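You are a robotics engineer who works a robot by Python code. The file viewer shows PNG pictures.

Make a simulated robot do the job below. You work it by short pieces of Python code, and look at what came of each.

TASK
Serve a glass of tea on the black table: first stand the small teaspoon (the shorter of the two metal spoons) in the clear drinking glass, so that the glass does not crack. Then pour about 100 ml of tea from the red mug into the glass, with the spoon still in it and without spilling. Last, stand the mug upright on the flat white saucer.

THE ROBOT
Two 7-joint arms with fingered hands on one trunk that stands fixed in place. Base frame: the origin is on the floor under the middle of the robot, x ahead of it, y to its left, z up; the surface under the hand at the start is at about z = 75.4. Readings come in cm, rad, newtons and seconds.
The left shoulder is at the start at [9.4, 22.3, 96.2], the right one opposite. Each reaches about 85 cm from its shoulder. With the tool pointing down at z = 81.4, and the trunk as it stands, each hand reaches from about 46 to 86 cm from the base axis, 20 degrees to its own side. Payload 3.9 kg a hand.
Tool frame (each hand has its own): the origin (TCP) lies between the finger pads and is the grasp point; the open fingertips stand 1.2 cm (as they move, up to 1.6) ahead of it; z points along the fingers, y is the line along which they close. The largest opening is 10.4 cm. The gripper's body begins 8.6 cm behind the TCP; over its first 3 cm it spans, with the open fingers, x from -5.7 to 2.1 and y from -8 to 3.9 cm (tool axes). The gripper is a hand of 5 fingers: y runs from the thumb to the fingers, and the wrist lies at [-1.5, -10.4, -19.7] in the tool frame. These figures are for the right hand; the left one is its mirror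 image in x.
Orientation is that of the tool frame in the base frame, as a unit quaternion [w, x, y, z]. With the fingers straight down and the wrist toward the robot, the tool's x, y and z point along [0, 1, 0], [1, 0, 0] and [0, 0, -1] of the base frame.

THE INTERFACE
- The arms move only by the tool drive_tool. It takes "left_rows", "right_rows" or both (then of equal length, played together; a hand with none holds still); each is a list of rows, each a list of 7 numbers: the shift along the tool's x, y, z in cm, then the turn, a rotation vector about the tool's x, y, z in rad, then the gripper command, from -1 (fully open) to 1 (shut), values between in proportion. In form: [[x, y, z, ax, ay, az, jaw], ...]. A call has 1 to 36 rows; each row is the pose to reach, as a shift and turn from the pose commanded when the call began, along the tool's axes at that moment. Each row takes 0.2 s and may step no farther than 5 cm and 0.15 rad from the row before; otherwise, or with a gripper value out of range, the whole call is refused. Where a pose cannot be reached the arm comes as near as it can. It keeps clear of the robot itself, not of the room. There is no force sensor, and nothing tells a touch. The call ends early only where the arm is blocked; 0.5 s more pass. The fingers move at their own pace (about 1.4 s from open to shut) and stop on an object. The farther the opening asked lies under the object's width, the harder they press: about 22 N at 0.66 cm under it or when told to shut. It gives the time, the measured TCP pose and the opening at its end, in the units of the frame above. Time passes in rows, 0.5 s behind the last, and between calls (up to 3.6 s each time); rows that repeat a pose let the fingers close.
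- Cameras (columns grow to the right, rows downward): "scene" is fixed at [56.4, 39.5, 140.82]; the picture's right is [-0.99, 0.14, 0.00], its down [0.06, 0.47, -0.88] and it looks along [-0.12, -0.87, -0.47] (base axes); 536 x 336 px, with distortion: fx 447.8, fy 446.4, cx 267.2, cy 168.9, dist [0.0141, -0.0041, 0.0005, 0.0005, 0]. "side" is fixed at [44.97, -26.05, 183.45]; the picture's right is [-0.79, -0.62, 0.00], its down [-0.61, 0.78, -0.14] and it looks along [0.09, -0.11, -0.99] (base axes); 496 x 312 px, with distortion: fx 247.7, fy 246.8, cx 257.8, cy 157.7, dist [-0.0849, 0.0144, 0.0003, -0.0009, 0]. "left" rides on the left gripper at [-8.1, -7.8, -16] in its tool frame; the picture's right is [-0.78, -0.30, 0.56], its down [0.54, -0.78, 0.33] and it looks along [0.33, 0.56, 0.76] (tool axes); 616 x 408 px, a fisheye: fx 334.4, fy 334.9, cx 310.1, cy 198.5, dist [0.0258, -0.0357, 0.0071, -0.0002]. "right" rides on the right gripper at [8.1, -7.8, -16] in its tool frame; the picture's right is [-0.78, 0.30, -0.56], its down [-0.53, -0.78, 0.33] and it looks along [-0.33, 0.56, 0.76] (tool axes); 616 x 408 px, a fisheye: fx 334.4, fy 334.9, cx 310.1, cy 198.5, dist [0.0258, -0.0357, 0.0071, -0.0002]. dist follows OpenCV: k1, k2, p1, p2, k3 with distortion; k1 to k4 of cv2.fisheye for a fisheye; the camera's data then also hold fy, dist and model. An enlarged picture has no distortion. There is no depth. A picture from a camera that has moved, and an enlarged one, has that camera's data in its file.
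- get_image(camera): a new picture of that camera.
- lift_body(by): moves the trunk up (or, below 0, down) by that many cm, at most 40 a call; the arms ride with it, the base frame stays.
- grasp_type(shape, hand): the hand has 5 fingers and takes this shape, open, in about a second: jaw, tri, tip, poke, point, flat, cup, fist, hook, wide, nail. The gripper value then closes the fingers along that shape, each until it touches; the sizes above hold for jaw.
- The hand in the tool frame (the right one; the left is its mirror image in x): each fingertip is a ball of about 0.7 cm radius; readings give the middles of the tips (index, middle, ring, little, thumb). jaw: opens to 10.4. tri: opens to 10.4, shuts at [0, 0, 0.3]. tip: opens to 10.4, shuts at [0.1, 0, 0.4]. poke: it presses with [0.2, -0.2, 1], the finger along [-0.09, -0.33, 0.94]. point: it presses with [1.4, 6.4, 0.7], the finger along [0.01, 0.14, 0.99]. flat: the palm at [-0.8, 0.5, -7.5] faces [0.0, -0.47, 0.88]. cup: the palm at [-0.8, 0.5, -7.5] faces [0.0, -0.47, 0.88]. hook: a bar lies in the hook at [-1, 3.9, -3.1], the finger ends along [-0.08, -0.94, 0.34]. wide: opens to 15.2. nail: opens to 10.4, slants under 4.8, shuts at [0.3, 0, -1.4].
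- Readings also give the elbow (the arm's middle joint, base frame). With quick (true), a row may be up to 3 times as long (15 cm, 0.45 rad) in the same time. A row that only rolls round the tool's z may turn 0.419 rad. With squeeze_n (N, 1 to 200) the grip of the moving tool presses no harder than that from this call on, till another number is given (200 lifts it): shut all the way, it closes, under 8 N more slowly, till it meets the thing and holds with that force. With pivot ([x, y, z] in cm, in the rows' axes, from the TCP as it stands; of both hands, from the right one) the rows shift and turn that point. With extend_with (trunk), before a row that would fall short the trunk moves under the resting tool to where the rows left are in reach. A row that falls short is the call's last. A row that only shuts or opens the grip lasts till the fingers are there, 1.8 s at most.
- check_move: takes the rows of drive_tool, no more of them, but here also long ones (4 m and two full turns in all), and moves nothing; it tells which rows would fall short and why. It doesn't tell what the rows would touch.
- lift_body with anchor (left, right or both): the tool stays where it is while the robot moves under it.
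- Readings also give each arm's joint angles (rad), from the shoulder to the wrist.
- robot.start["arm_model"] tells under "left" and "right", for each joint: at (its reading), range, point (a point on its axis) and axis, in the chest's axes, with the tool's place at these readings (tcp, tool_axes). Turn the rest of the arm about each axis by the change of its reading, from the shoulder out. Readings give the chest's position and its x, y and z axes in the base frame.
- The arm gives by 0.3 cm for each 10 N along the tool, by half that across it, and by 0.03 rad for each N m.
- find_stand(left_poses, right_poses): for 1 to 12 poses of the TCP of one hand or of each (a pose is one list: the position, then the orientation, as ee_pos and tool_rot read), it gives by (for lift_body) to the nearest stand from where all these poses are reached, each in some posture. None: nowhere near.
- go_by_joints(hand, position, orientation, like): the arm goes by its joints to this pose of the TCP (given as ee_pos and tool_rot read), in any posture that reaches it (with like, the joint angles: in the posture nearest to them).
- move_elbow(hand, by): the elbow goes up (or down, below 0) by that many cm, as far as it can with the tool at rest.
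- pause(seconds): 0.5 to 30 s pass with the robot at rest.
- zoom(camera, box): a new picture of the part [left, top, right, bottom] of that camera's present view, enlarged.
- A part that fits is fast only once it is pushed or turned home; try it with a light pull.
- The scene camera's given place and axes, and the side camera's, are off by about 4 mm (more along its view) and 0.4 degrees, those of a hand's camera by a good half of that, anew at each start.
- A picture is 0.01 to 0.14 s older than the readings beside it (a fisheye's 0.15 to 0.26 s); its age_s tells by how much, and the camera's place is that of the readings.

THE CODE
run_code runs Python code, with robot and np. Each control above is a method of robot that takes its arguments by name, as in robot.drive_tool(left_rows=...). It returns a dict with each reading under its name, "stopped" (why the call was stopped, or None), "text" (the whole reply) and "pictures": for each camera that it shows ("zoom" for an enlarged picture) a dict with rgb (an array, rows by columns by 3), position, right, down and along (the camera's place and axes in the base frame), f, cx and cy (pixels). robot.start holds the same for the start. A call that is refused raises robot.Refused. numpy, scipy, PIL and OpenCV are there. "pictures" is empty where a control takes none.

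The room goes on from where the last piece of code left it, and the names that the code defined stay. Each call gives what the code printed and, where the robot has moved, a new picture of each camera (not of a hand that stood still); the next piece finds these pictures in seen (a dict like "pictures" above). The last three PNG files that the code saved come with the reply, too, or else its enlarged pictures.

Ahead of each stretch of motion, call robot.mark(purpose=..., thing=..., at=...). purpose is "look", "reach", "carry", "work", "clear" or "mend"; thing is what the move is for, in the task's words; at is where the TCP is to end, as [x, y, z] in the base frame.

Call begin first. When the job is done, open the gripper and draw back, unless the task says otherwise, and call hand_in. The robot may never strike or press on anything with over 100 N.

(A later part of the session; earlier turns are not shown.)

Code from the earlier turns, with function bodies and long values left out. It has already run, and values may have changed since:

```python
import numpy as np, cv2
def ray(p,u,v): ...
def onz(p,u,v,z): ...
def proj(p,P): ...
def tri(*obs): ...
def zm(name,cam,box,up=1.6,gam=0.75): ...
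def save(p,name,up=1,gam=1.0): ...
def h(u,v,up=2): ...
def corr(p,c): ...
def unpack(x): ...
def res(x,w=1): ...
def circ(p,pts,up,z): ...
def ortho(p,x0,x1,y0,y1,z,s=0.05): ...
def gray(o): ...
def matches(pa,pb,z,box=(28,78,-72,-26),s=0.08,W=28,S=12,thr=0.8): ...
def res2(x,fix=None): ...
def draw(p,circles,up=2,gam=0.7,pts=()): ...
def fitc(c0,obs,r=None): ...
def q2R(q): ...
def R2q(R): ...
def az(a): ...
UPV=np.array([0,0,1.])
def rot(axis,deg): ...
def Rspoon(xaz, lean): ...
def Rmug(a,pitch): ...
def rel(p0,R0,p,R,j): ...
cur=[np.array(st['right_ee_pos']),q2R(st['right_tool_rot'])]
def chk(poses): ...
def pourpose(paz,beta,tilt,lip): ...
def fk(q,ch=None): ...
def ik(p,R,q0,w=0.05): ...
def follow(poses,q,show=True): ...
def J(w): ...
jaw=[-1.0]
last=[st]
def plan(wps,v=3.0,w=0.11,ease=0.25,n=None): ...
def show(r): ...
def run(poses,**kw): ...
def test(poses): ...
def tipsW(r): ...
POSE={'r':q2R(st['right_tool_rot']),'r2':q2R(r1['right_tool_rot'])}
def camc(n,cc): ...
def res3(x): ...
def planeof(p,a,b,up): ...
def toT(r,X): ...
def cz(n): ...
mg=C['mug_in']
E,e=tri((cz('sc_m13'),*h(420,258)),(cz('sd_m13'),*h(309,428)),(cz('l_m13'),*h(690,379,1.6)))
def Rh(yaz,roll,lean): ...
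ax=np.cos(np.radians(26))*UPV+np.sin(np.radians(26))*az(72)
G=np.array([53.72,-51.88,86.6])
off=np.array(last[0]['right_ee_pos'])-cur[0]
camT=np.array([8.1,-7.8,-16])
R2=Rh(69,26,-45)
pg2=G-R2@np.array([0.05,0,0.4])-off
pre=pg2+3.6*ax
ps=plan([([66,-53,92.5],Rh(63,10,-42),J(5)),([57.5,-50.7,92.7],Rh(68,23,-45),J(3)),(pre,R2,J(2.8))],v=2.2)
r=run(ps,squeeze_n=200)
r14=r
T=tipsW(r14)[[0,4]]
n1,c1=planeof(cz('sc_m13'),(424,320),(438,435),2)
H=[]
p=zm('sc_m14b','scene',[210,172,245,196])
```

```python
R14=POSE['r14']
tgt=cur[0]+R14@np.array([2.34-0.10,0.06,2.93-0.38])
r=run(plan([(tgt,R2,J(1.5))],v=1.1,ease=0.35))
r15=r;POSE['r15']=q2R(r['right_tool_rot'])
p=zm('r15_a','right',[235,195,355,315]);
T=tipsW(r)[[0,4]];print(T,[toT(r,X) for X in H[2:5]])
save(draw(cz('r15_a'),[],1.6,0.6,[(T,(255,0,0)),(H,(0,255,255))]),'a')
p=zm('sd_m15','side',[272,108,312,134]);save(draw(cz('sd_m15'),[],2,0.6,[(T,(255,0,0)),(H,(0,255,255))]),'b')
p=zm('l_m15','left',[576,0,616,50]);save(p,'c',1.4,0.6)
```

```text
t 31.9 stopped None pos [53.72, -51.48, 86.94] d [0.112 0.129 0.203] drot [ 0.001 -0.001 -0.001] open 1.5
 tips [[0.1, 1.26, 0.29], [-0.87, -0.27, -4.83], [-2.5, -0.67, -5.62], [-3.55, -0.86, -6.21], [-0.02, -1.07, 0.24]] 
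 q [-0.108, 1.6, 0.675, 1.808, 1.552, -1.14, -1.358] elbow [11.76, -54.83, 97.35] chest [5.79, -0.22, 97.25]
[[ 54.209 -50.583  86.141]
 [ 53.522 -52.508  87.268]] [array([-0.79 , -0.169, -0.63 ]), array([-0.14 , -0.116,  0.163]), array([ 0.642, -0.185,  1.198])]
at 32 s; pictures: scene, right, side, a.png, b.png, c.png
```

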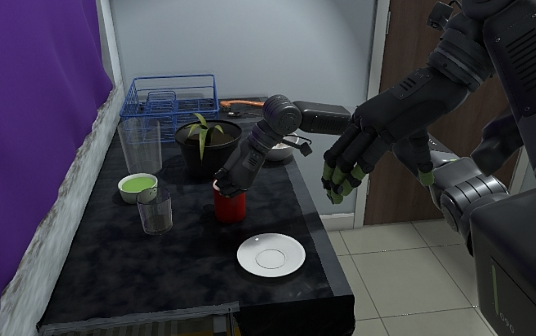

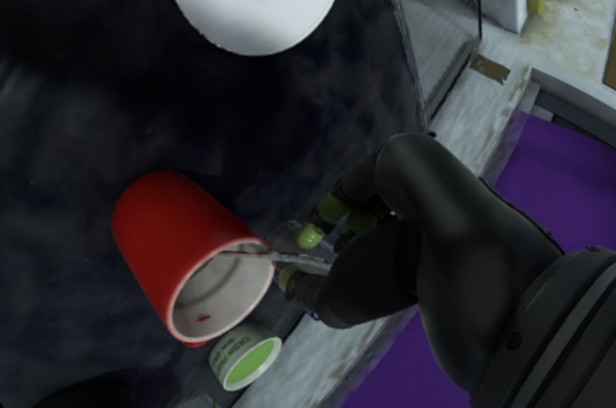

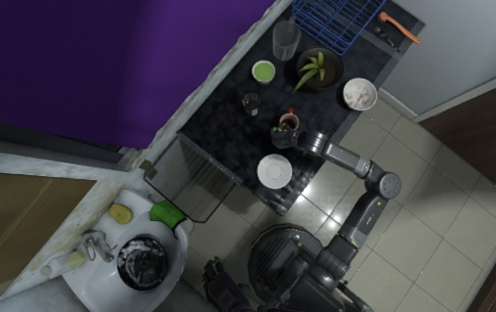

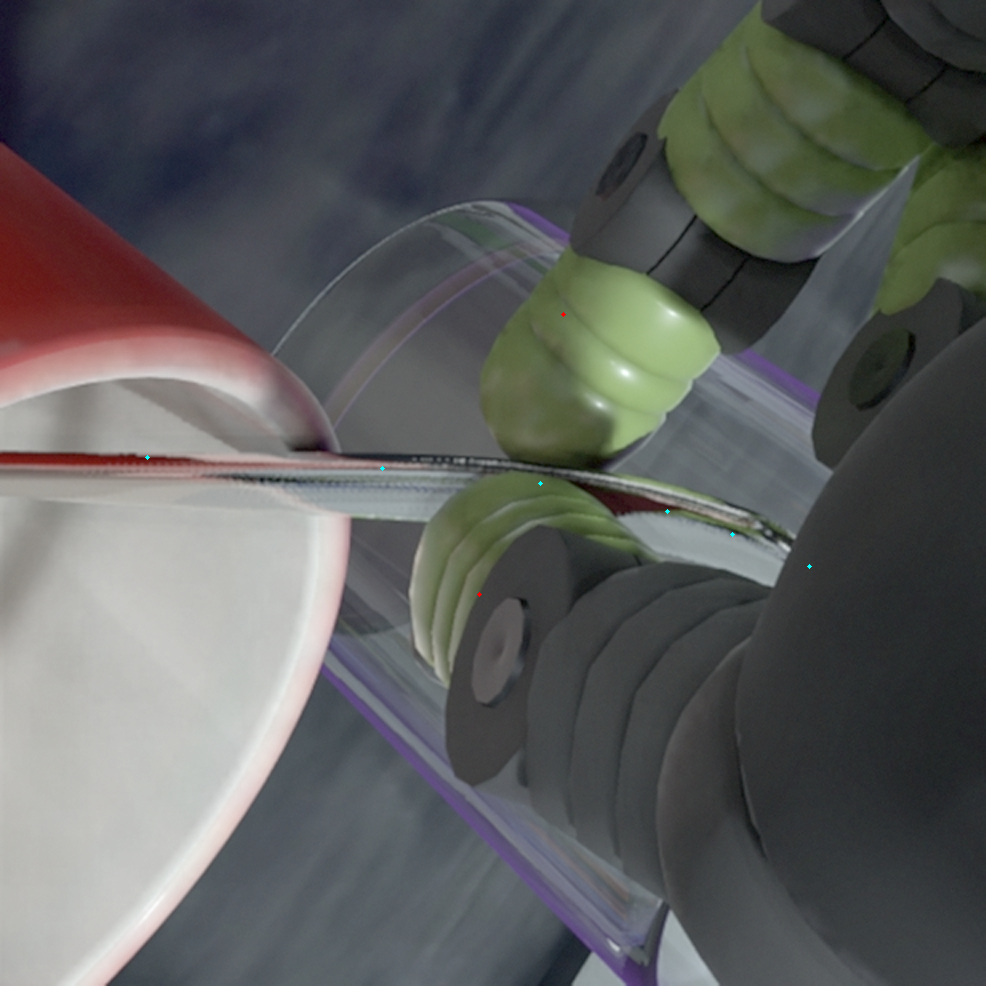

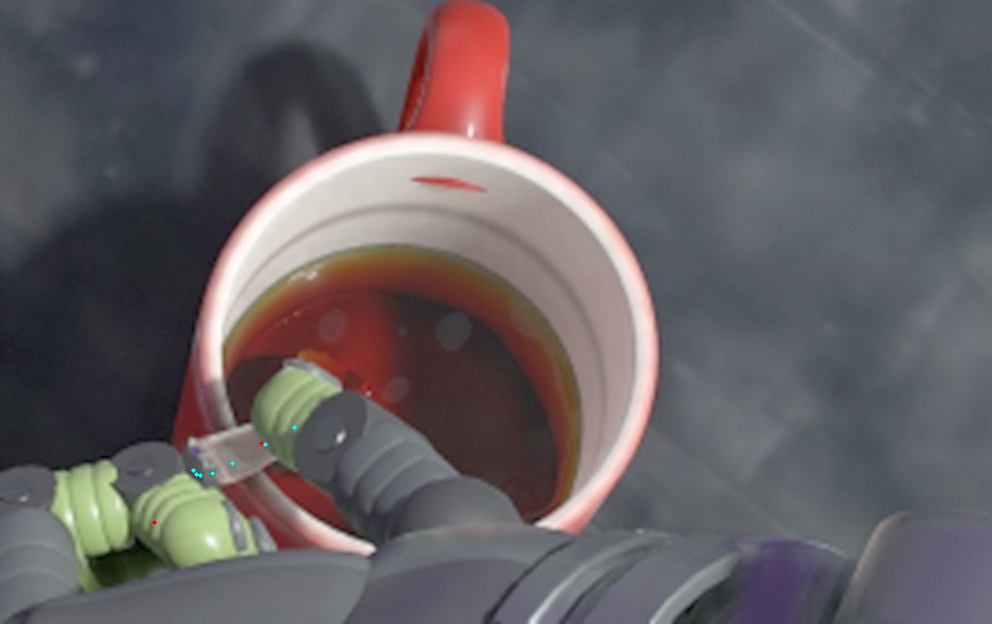

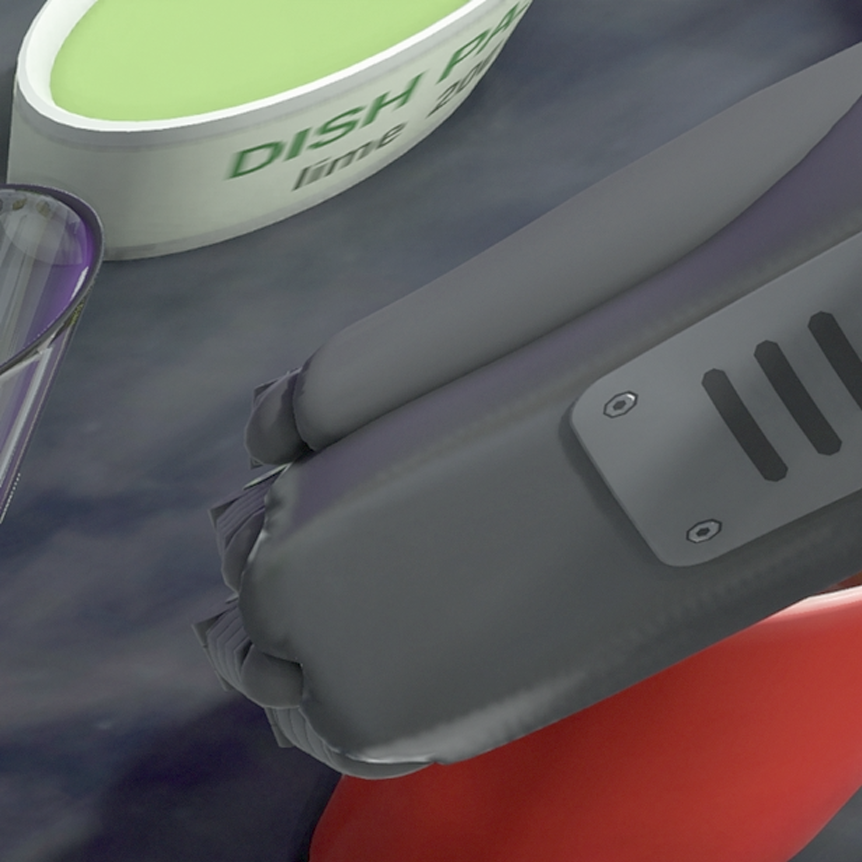

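```python
X,e=tri((cz('r15_a'),*h(520,580,1.6)),(cz('sd_m15'),*h(297,405)));print(X,e,toT(r15,X))
p=zm('sc_m15','scene',[205,170,250,200]);
a=draw(cz('sc_m15'),[],2,0.6,[(T,(255,0,0)),(H,(0,255,255))]);save(a,'a')
p=zm('sd_m15b','side',[277,119,293,129])
t=np.linspace(0,2*np.pi,40)
save(draw(cz('sd_m15b'),[((*T[1],0.8),(255,0,0)),((*T[0],0.7),(0,0,255)),(mg,(255,255,0))],2,0.6,[(H,(0,255,255))]),'b')
print(r15['text'])
```

```text
[ 53.414 -52.743  87.668] [0.53, 0.53] [-0.183 -1.478  0.055]
time_s: 31.9
left_ee_pos: [36.85, -3.87, 114.2]
left_tool_rot: [-0.002, 0.707, 0.707, 0.0]
left_opening: 10.37
left_shape: jaw
left_fingertips: [[-0.58, 5.81, 0.34], [1.08, 5.89, 0.39], [2.75, 6.0, 0.0], [4.24, 5.75, -1.94], [0.0, -5.9, 0.19]]
left_joint angles: [2.704, 0.131, -1.154, 1.538, -1.381, 2.011, -1.653]
left_elbow: [30.73, 24.87, 120.95]
right_ee_pos: [53.72, -51.48, 86.94]
right_tool_rot: [0.329, 0.08, 0.901, -0.272]
right_opening: 1.5
right_shape: tip
right_fingertips: [[0.1, 1.26, 0.29], [-0.87, -0.27, -4.83], [-2.5, -0.67, -5.62], [-3.55, -0.86, -6.21], [-0.02, -1.07, 0.24]]
right_joint angles: [-0.108, 1.6, 0.675, 1.808, 1.552, -1.14, -1.358]
right_elbow: [11.76, -54.83, 97.35]
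right joints allow a turn about the tool's z of: [6.283, -2.967]
trunk travel left (down, up): [-10.0, 29.1]
chest position: [5.79, -0.22, 97.25]
chest axes: [[0.9548, 0.0007, -0.2972], [0.0, 1.0, 0.0023], [0.2972, -0.0022, 0.9548]]
at 32 s; pictures: a.png, b.png
```

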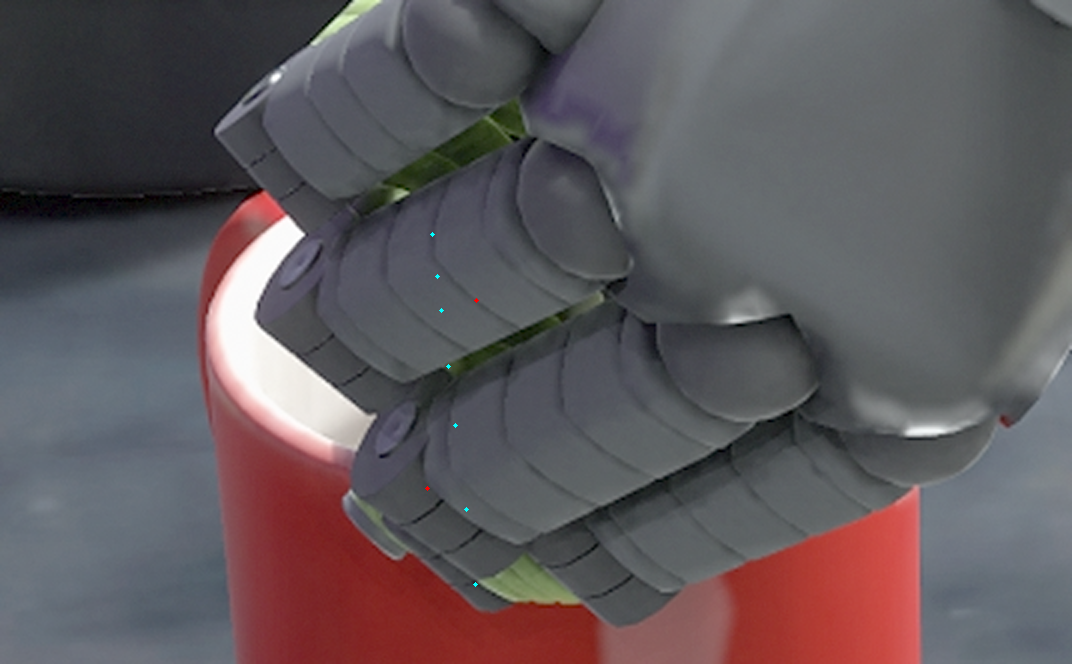

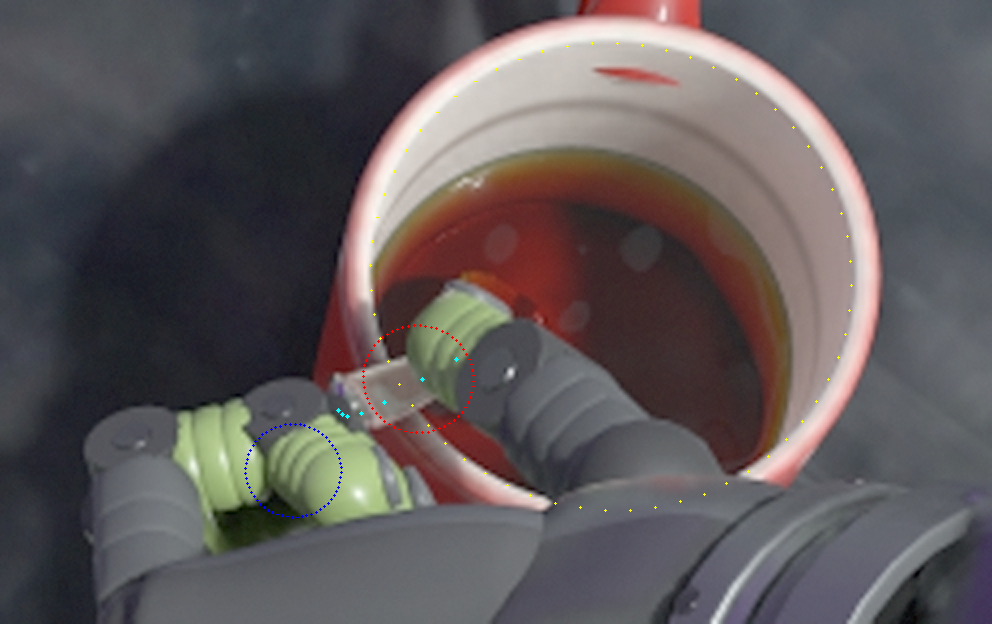

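```python
r=run([(cur[0],R2,1.0)]*4,squeeze_n=7)
r16=r;POSE['r16']=q2R(r['right_tool_rot'])
p=zm('r16_a','right',[215,185,365,335]);save(p,'a',1.6,0.6)
p=zm('sd_m16','side',[277,119,293,129]);save(p,'b',2,0.6)
```

```text
t 34.3 stopped None pos [53.73, -51.47, 86.95] d [0.122 0.139 0.213] drot [ 0.001 -0.001 -0.001] open 0.01
 tips [[0.15, 0.47, 0.34], [-0.92, -0.37, -5.71], [-2.43, -0.59, -6.38], [-3.62, -0.58, -6.94], [-0.08, -0.63, 0.3]] 
 q [-0.106, 1.6, 0.675, 1.808, 1.552, -1.14, -1.358] elbow [11.97, -54.86, 97.85] chest [5.79, -0.22, 97.25]
at 34 s; pictures: scene, right, side, a.png, b.png
```

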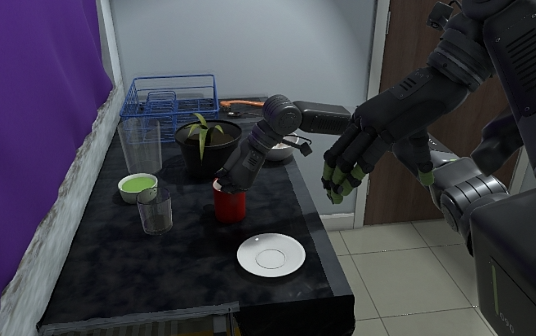

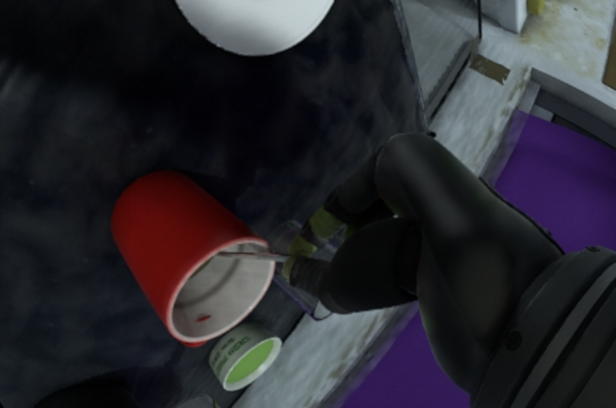

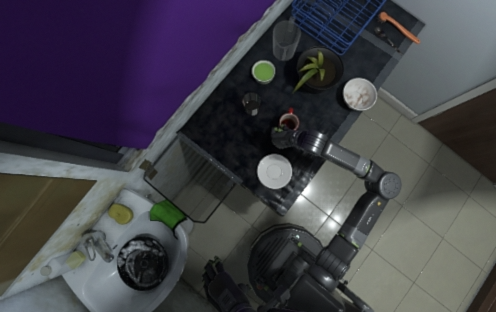

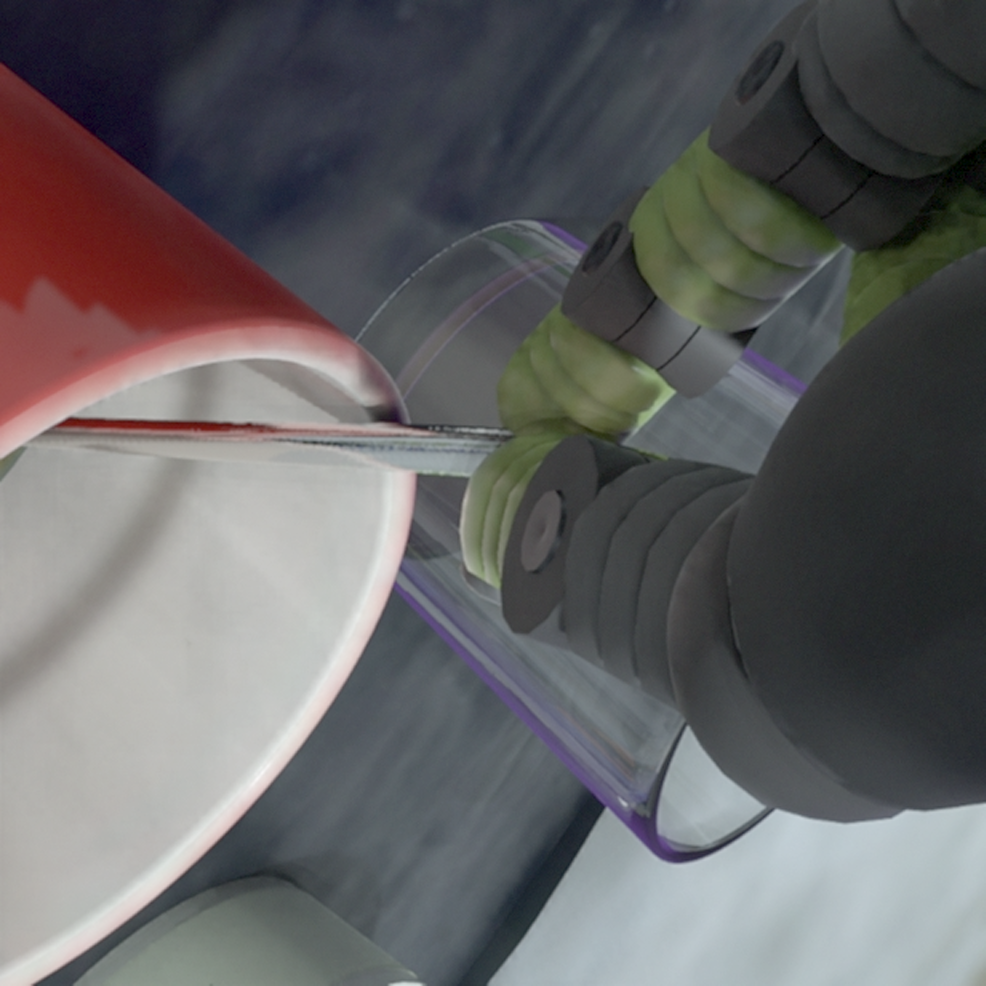

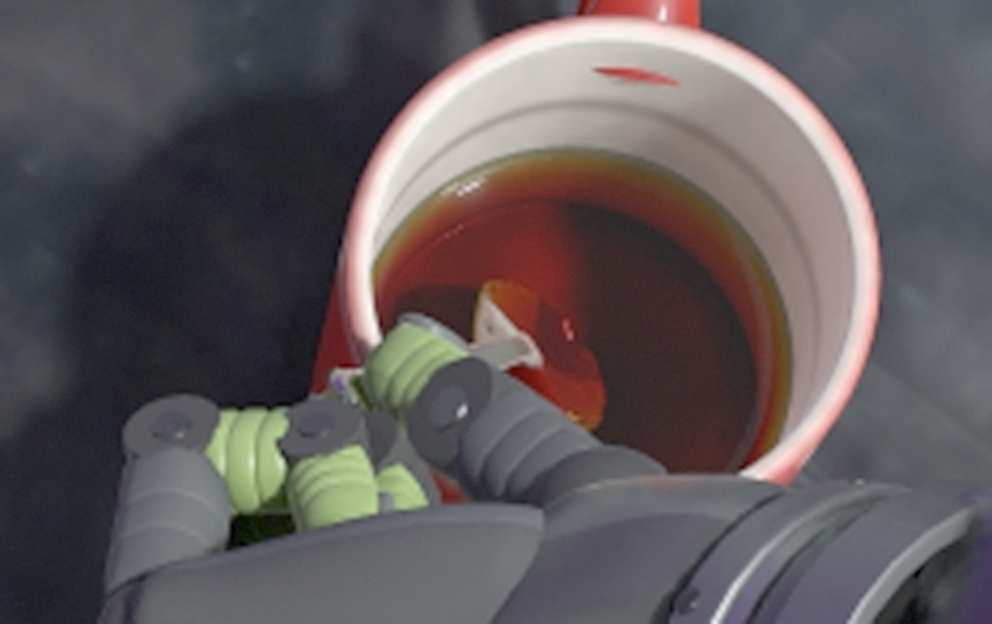

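```python
r=run(plan([(cur[0]+[0,0,6.5],R2,1.0)],v=1.3,ease=0.3),squeeze_n=12)
r17=r;POSE['r17']=q2R(r['right_tool_rot'])
p=zm('r17_a','right',[130,160,360,350]);save(p,'a',1.6,0.6)
p=zm('sc_m17','scene',[190,140,280,200]);save(p,'b',2,0.6)
p=zm('sd_m17','side',[272,108,312,134]);save(p,'c',2,0.6)
```

```text
t 36.4 stopped None pos [53.82, -51.6, 93.56] d [0.212 0.009 0.323] drot [-0.002 -0.003 -0.001] open 0.01
 tips [[0.4, -0.3, 0.04], [-0.92, -0.27, -5.78], [-2.52, -0.47, -6.45], [-3.65, -0.53, -6.98], [-0.65, 0.25, -0.07]] 
 q [-0.035, 1.702, 0.721, 1.726, 1.662, -1.239, -1.375] elbow [12.61, -54.51, 100.85] chest [5.79, -0.21, 97.25]
at 36 s; pictures: scene, right, side, a.png, b.png, c.png
```

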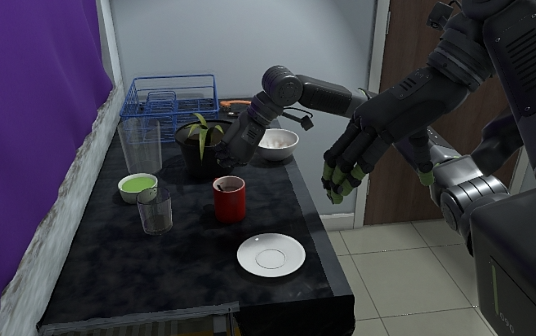

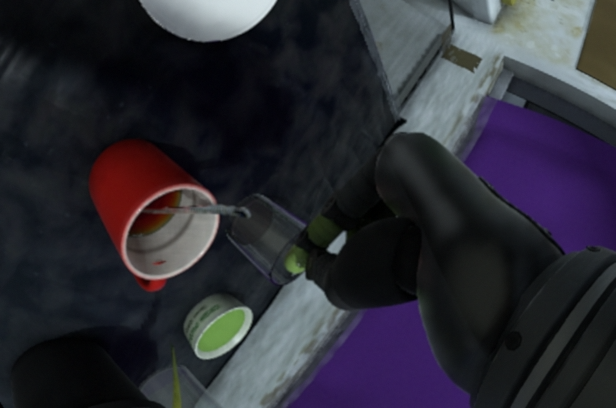

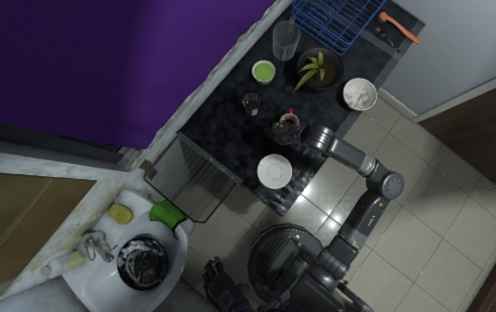

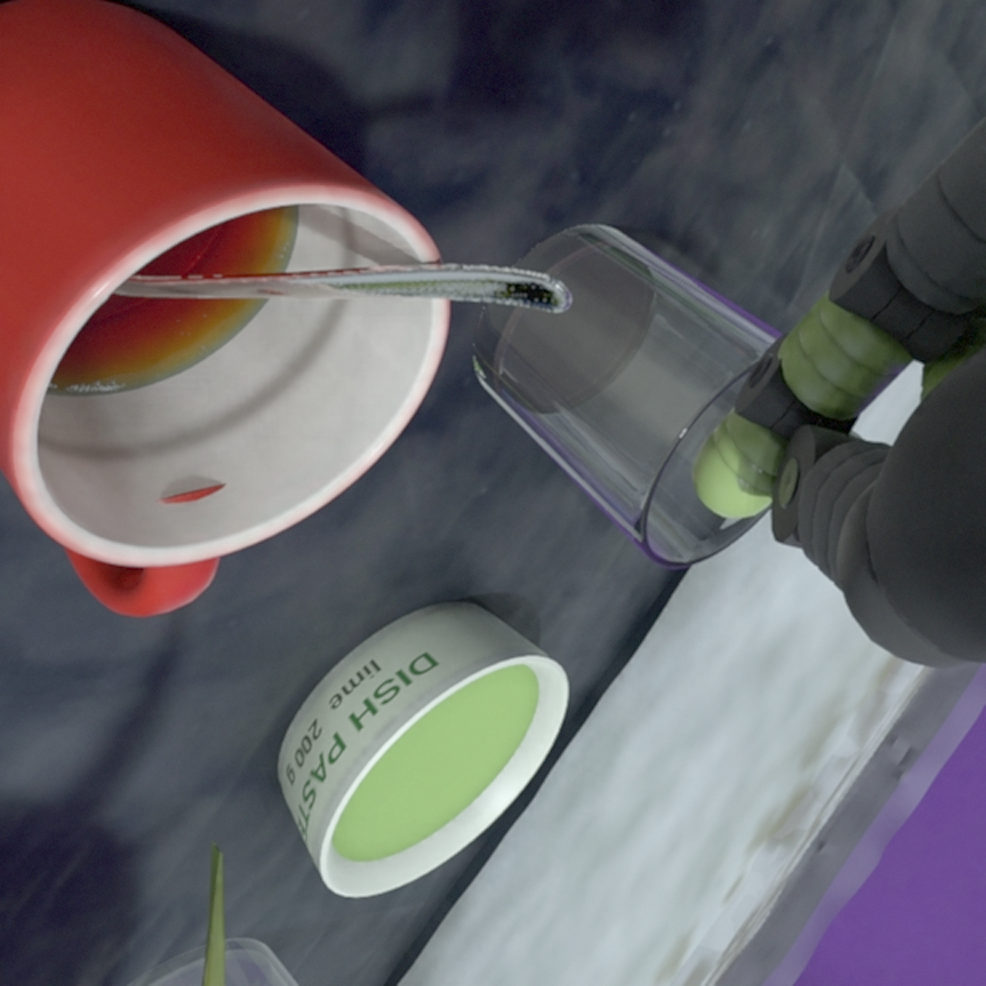

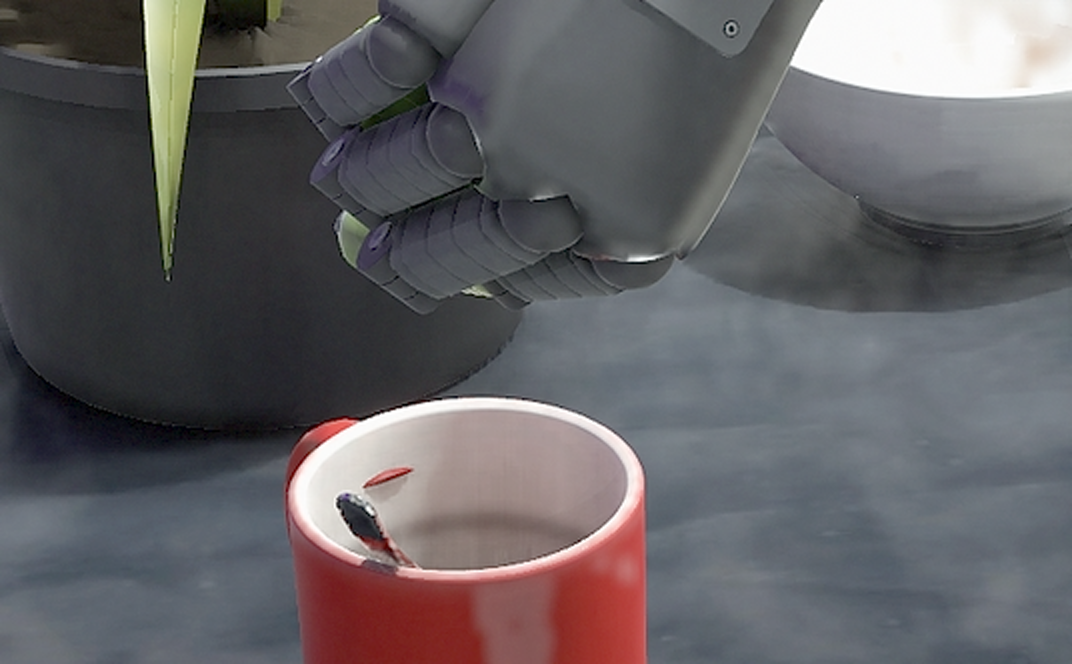

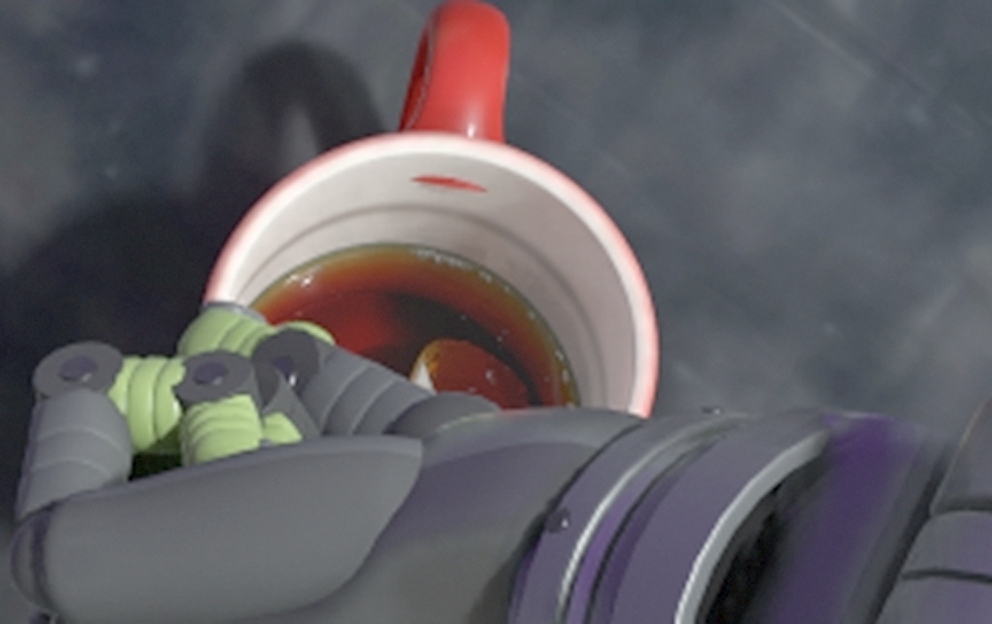

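```python
p=zm('sc_m18','scene',[208,172,250,198]);save(p,'a',2,0.6)
p=zm('r17_b','right',[165,170,265,260]);save(p,'b',1.6,0.6)
p=zm('l_m18','left',[576,0,616,50]);save(p,'c',1.6,0.6)
```

```text
at 36 s; pictures: a.png, b.png, c.png
```

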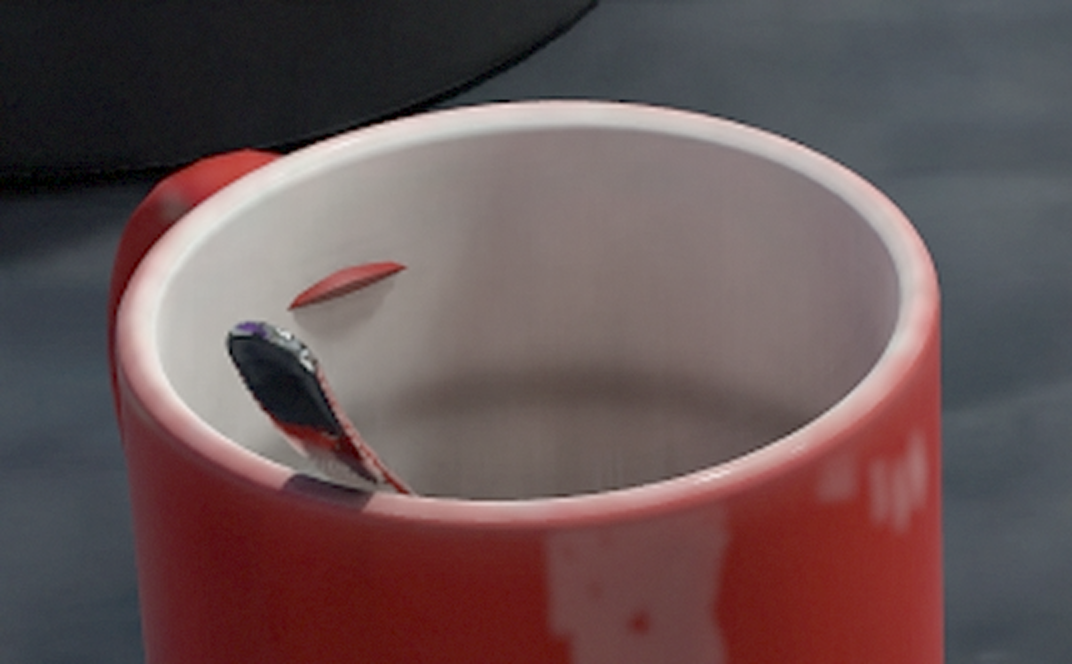

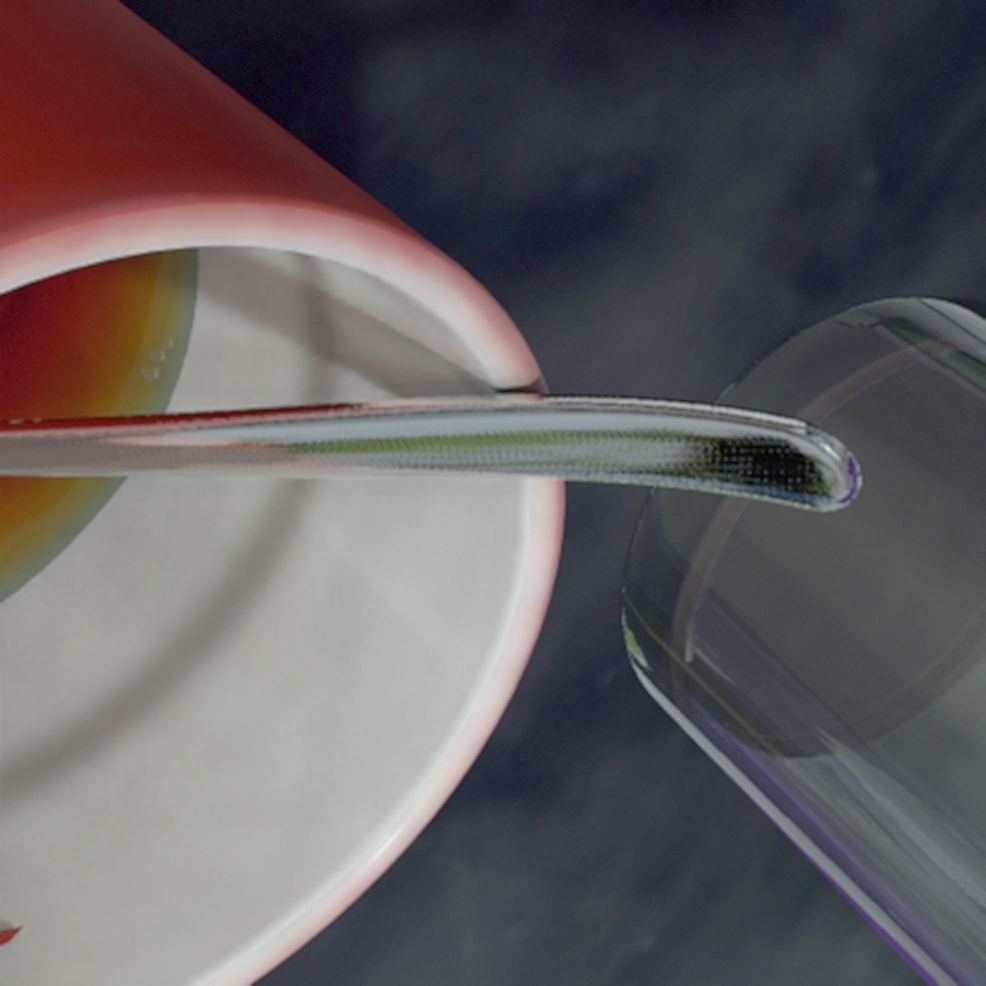

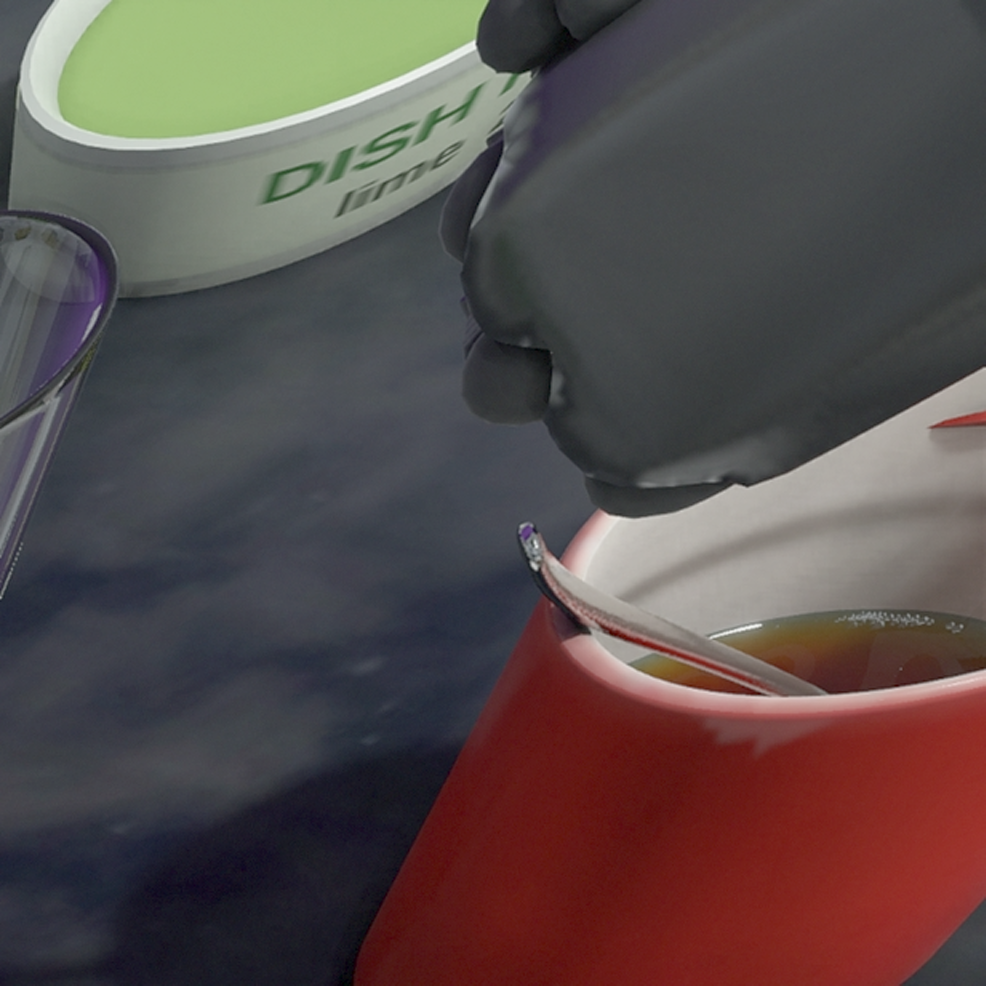

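```python
E,e=tri((cz('sc_m18'),*h(255,325)),(cz('r17_b'),*h(859,482,1.6)),(cz('l_m18'),*h(525,524,1.6)));print(E,e,np.linalg.norm(E[:2]-mg[:2]),np.degrees(np.arctan2(*(E[:2]-mg[:2])[::-1])))
def curve3(pa,ca,ua,pb,cb,ub):
    out=[]
    cb=np.array(cb,float);tt=np.linspace(0,len(cb)-1,200);cbi=np.stack([np.interp(tt,range(len(cb)),cb[:,i]) for i in(0,1)],1)
    for uv in ca:
        rs=[tri((pa,*h(*uv,ua)),(pb,*h(*w,ub))) for w in cbi]
        d=[np.linalg.norm(np.cross(X-ray(pa,*h(*uv,ua))[0],ray(pa,*h(*uv,ua))[1])) for X,_ in rs];k=int(np.argmin(d));out.append((rs[k][0],d[k]))
    return out
ca=[(859,482),(800,464),(720,449),(620,440),(520,436),(300,440),(50,452)]
A=curve3(cz('r17_b'),ca,1.6,cz('sc_m18'),[(250,322),(272,360),(298,402),(325,445),(355,480),(400,520),(480,590)],2)
B=curve3(cz('r17_b'),ca,1.6,cz('l_m18'),[(524,522),(533,552),(552,583),(590,612),(660,643),(730,671),(800,696)],1.6)
for (a,d),(b,d2) in zip(A,B):print(a,round(d,2),b,round(d2,2),round(np.linalg.norm(a-A[0][0]),2),np.linalg.norm(b[:2]-mg[:2]),np.degrees(np.arctan2(*(b[:2]-mg[:2])[::-1])))
```

```text
[ 55.161 -51.687  87.7  ] [0.12, 0.12, 0.06] 5.273642786714268 58.90047280172306
[ 55.227 -51.675  87.696] 0.09 [ 55.126 -51.682  87.826] 0.04 0.0 5.259914997597931 59.25199713475933
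[ 55.104 -51.872  87.318] 0.0 [ 55.054 -51.866  87.359] 0.0 0.44 5.065164247395718 58.886221363147634
[ 54.92  -52.152  86.738] 0.0 [ 54.928 -52.152  86.728] 0.0 1.11 4.7548658757134 58.40935868415823
[ 54.708 -52.569  86.043] 0.0 [ 54.807 -52.583  85.952] 0.0 1.95 4.32659448897193 56.78880180880871
[ 54.498 -53.02   85.361] 0.0 [ 54.598 -53.039  85.271] 0.0 2.79 3.8318589608819478 55.659894354314964
[ 53.95  -54.089  84.007] 0.0 [ 54.059 -54.115  83.889] 0.0 4.59 2.6434442676842216 52.15534000298342
[ 53.308 -55.361  82.513] 0.0 [ 53.435 -55.402  82.354] 0.0 6.64 1.2798112166042868 38.75336506038534
at 36 s; pictures: none, as the robot has not moved
```

```python
H=[(a+b)/2 for (a,_),(b,_) in zip(A,B)]
G=H[2]+(H[3]-H[2])*0.82;print(G)
R3=Rh(61,31,-45);ax=np.cos(np.radians(28))*UPV+np.sin(np.radians(28))*az(65)
off=np.array([0.15,0.07,0.3])
pg3=G-R3@np.array([0.03,-0.05,0.33])-off
robot.mark(purpose='mend',thing='small teaspoon, fallen into the mug',at=[float(x) for x in pg3+off])
ps=plan([(pg3+4.2*ax,R3,J(2.4)),(pg3,R3,J(1.8))],v=1.1,ease=0.3)
r=run(ps,squeeze_n=4)
r19=r;POSE['r19']=q2R(r['right_tool_rot'])
T=tipsW(r)[[0,4]];print(T,[toT(r,X) for X in H[2:5]])
p=zm('r19_a','right',[235,195,355,315]);
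save(draw(cz('r19_a'),[],1.6,0.6,[(T,(255,0,0)),(H,(0,255,255))]),'a')
p=zm('sd_m19','side',[277,119,293,129])
save(draw(cz('sd_m19'),[((*T[1],0.8),(255,0,0)),((*T[0],0.7),(0,0,255))],2,0.6,[(H,(0,255,255))]),'b')
p=zm('sc_m19','scene',[205,170,250,200]);
a=draw(cz('sc_m19'),[],2,0.6,[(T,(255,0,0)),(H,(0,255,255))]);save(a,'c')
```

```text
[ 54.787 -52.5    86.13 ]
t 39.0 stopped None pos [54.68, -52.12, 86.39] d [0.144 0.195 0.368] drot [-0.004 -0.001  0.001] open 1.67
 tips [[0.04, 1.51, 0.38], [-0.83, -0.43, -4.83], [-2.47, -0.74, -5.53], [-3.58, -0.8, -6.21], [-0.06, -1.51, 0.27]] 
 q [-0.143, 1.726, 0.599, 1.81, 1.435, -1.096, -1.14] elbow [13.55, -54.53, 100.86] chest [5.8, -0.21, 97.25]
[[ 55.443 -51.242  85.355]
 [ 54.22  -53.43   87.045]] [array([-0.402, -0.101, -0.077]), array([ 0.167, -0.106,  0.573]), array([ 0.737, -0.179,  1.193])]
at 39 s; pictures: scene, right, side, a.png, b.png, c.png
```

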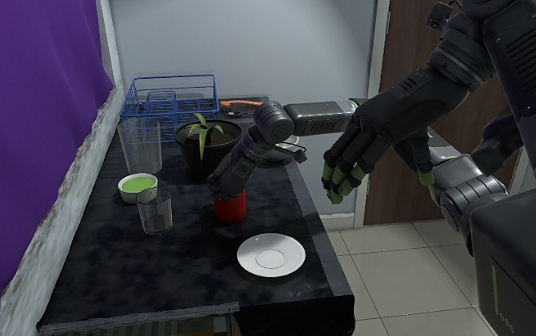

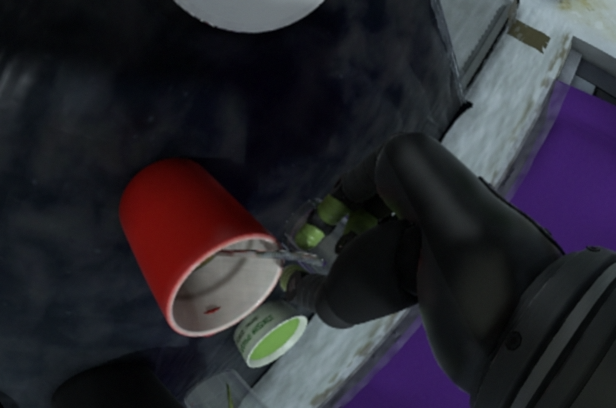

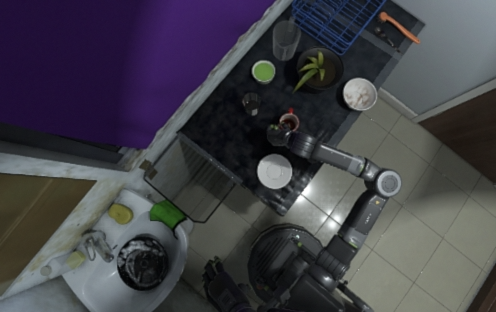

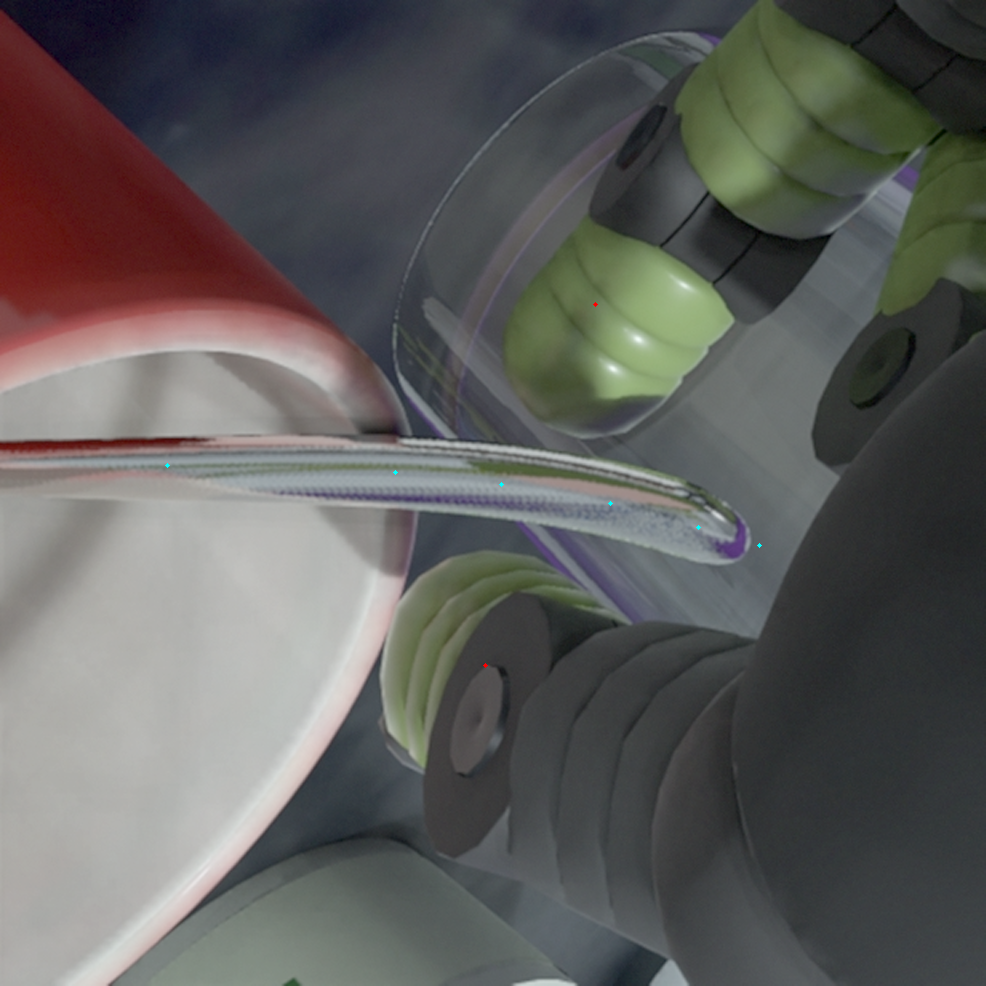

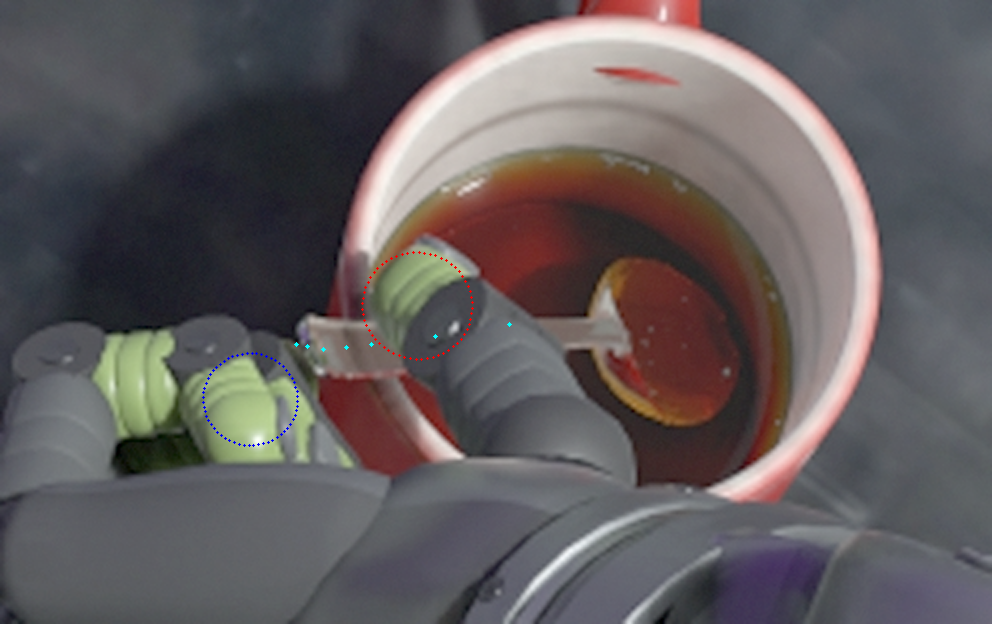

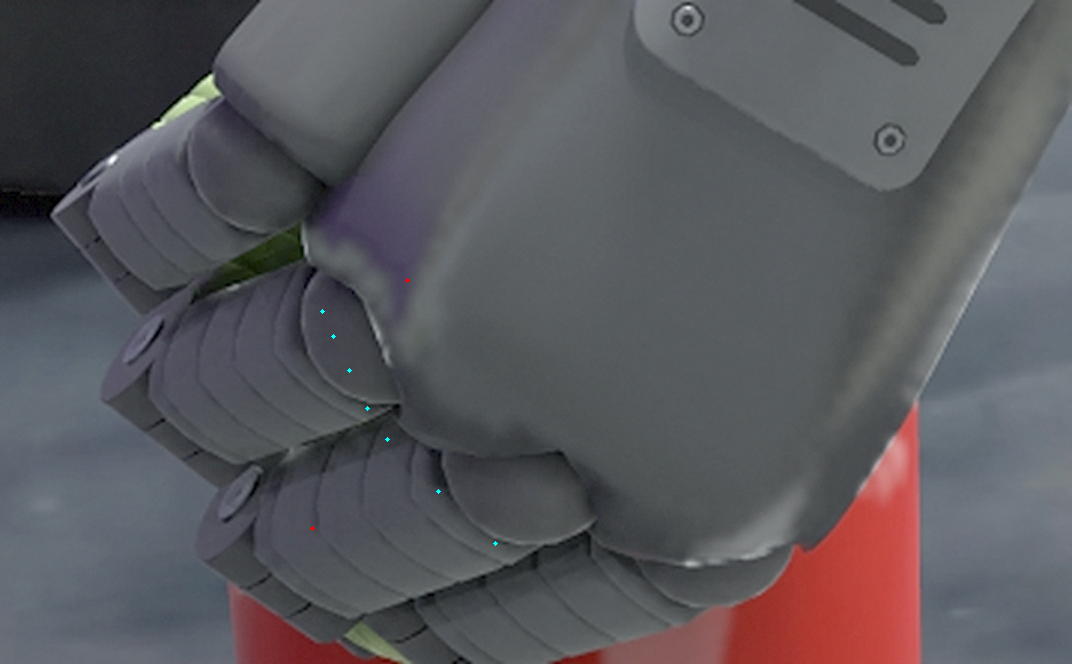

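```python
p1=cur[0]+R3@np.array([0.15,-0.05,0.15])
r=run([(p1,R3,J(1.2))]+[(p1,R3,1.0)]*6,squeeze_n=4)
r20=r;POSE['r20']=q2R(r['right_tool_rot'])
p=zm('r20_a','right',[235,195,355,315]);save(p,'a',1.4,0.6)
p=zm('sd_m20','side',[277,119,293,129]);save(p,'b',2,0.6)
```

```text
t 41.4 stopped None pos [54.52, -52.35, 86.06] d [0.058 0.098 0.194] drot [-0.003 -0.005  0.003] open 0.01
 tips [[0.26, 0.23, 0.37], [-0.97, -0.28, -5.46], [-2.56, -0.67, -6.18], [-3.72, -0.73, -6.81], [0.06, -0.91, 0.35]] 
 q [-0.14, 1.716, 0.597, 1.812, 1.429, -1.1, -1.145] elbow [13.46, -54.5, 100.84] chest [5.79, -0.19, 97.25]
at 41 s; pictures: scene, right, side, a.png, b.png
```

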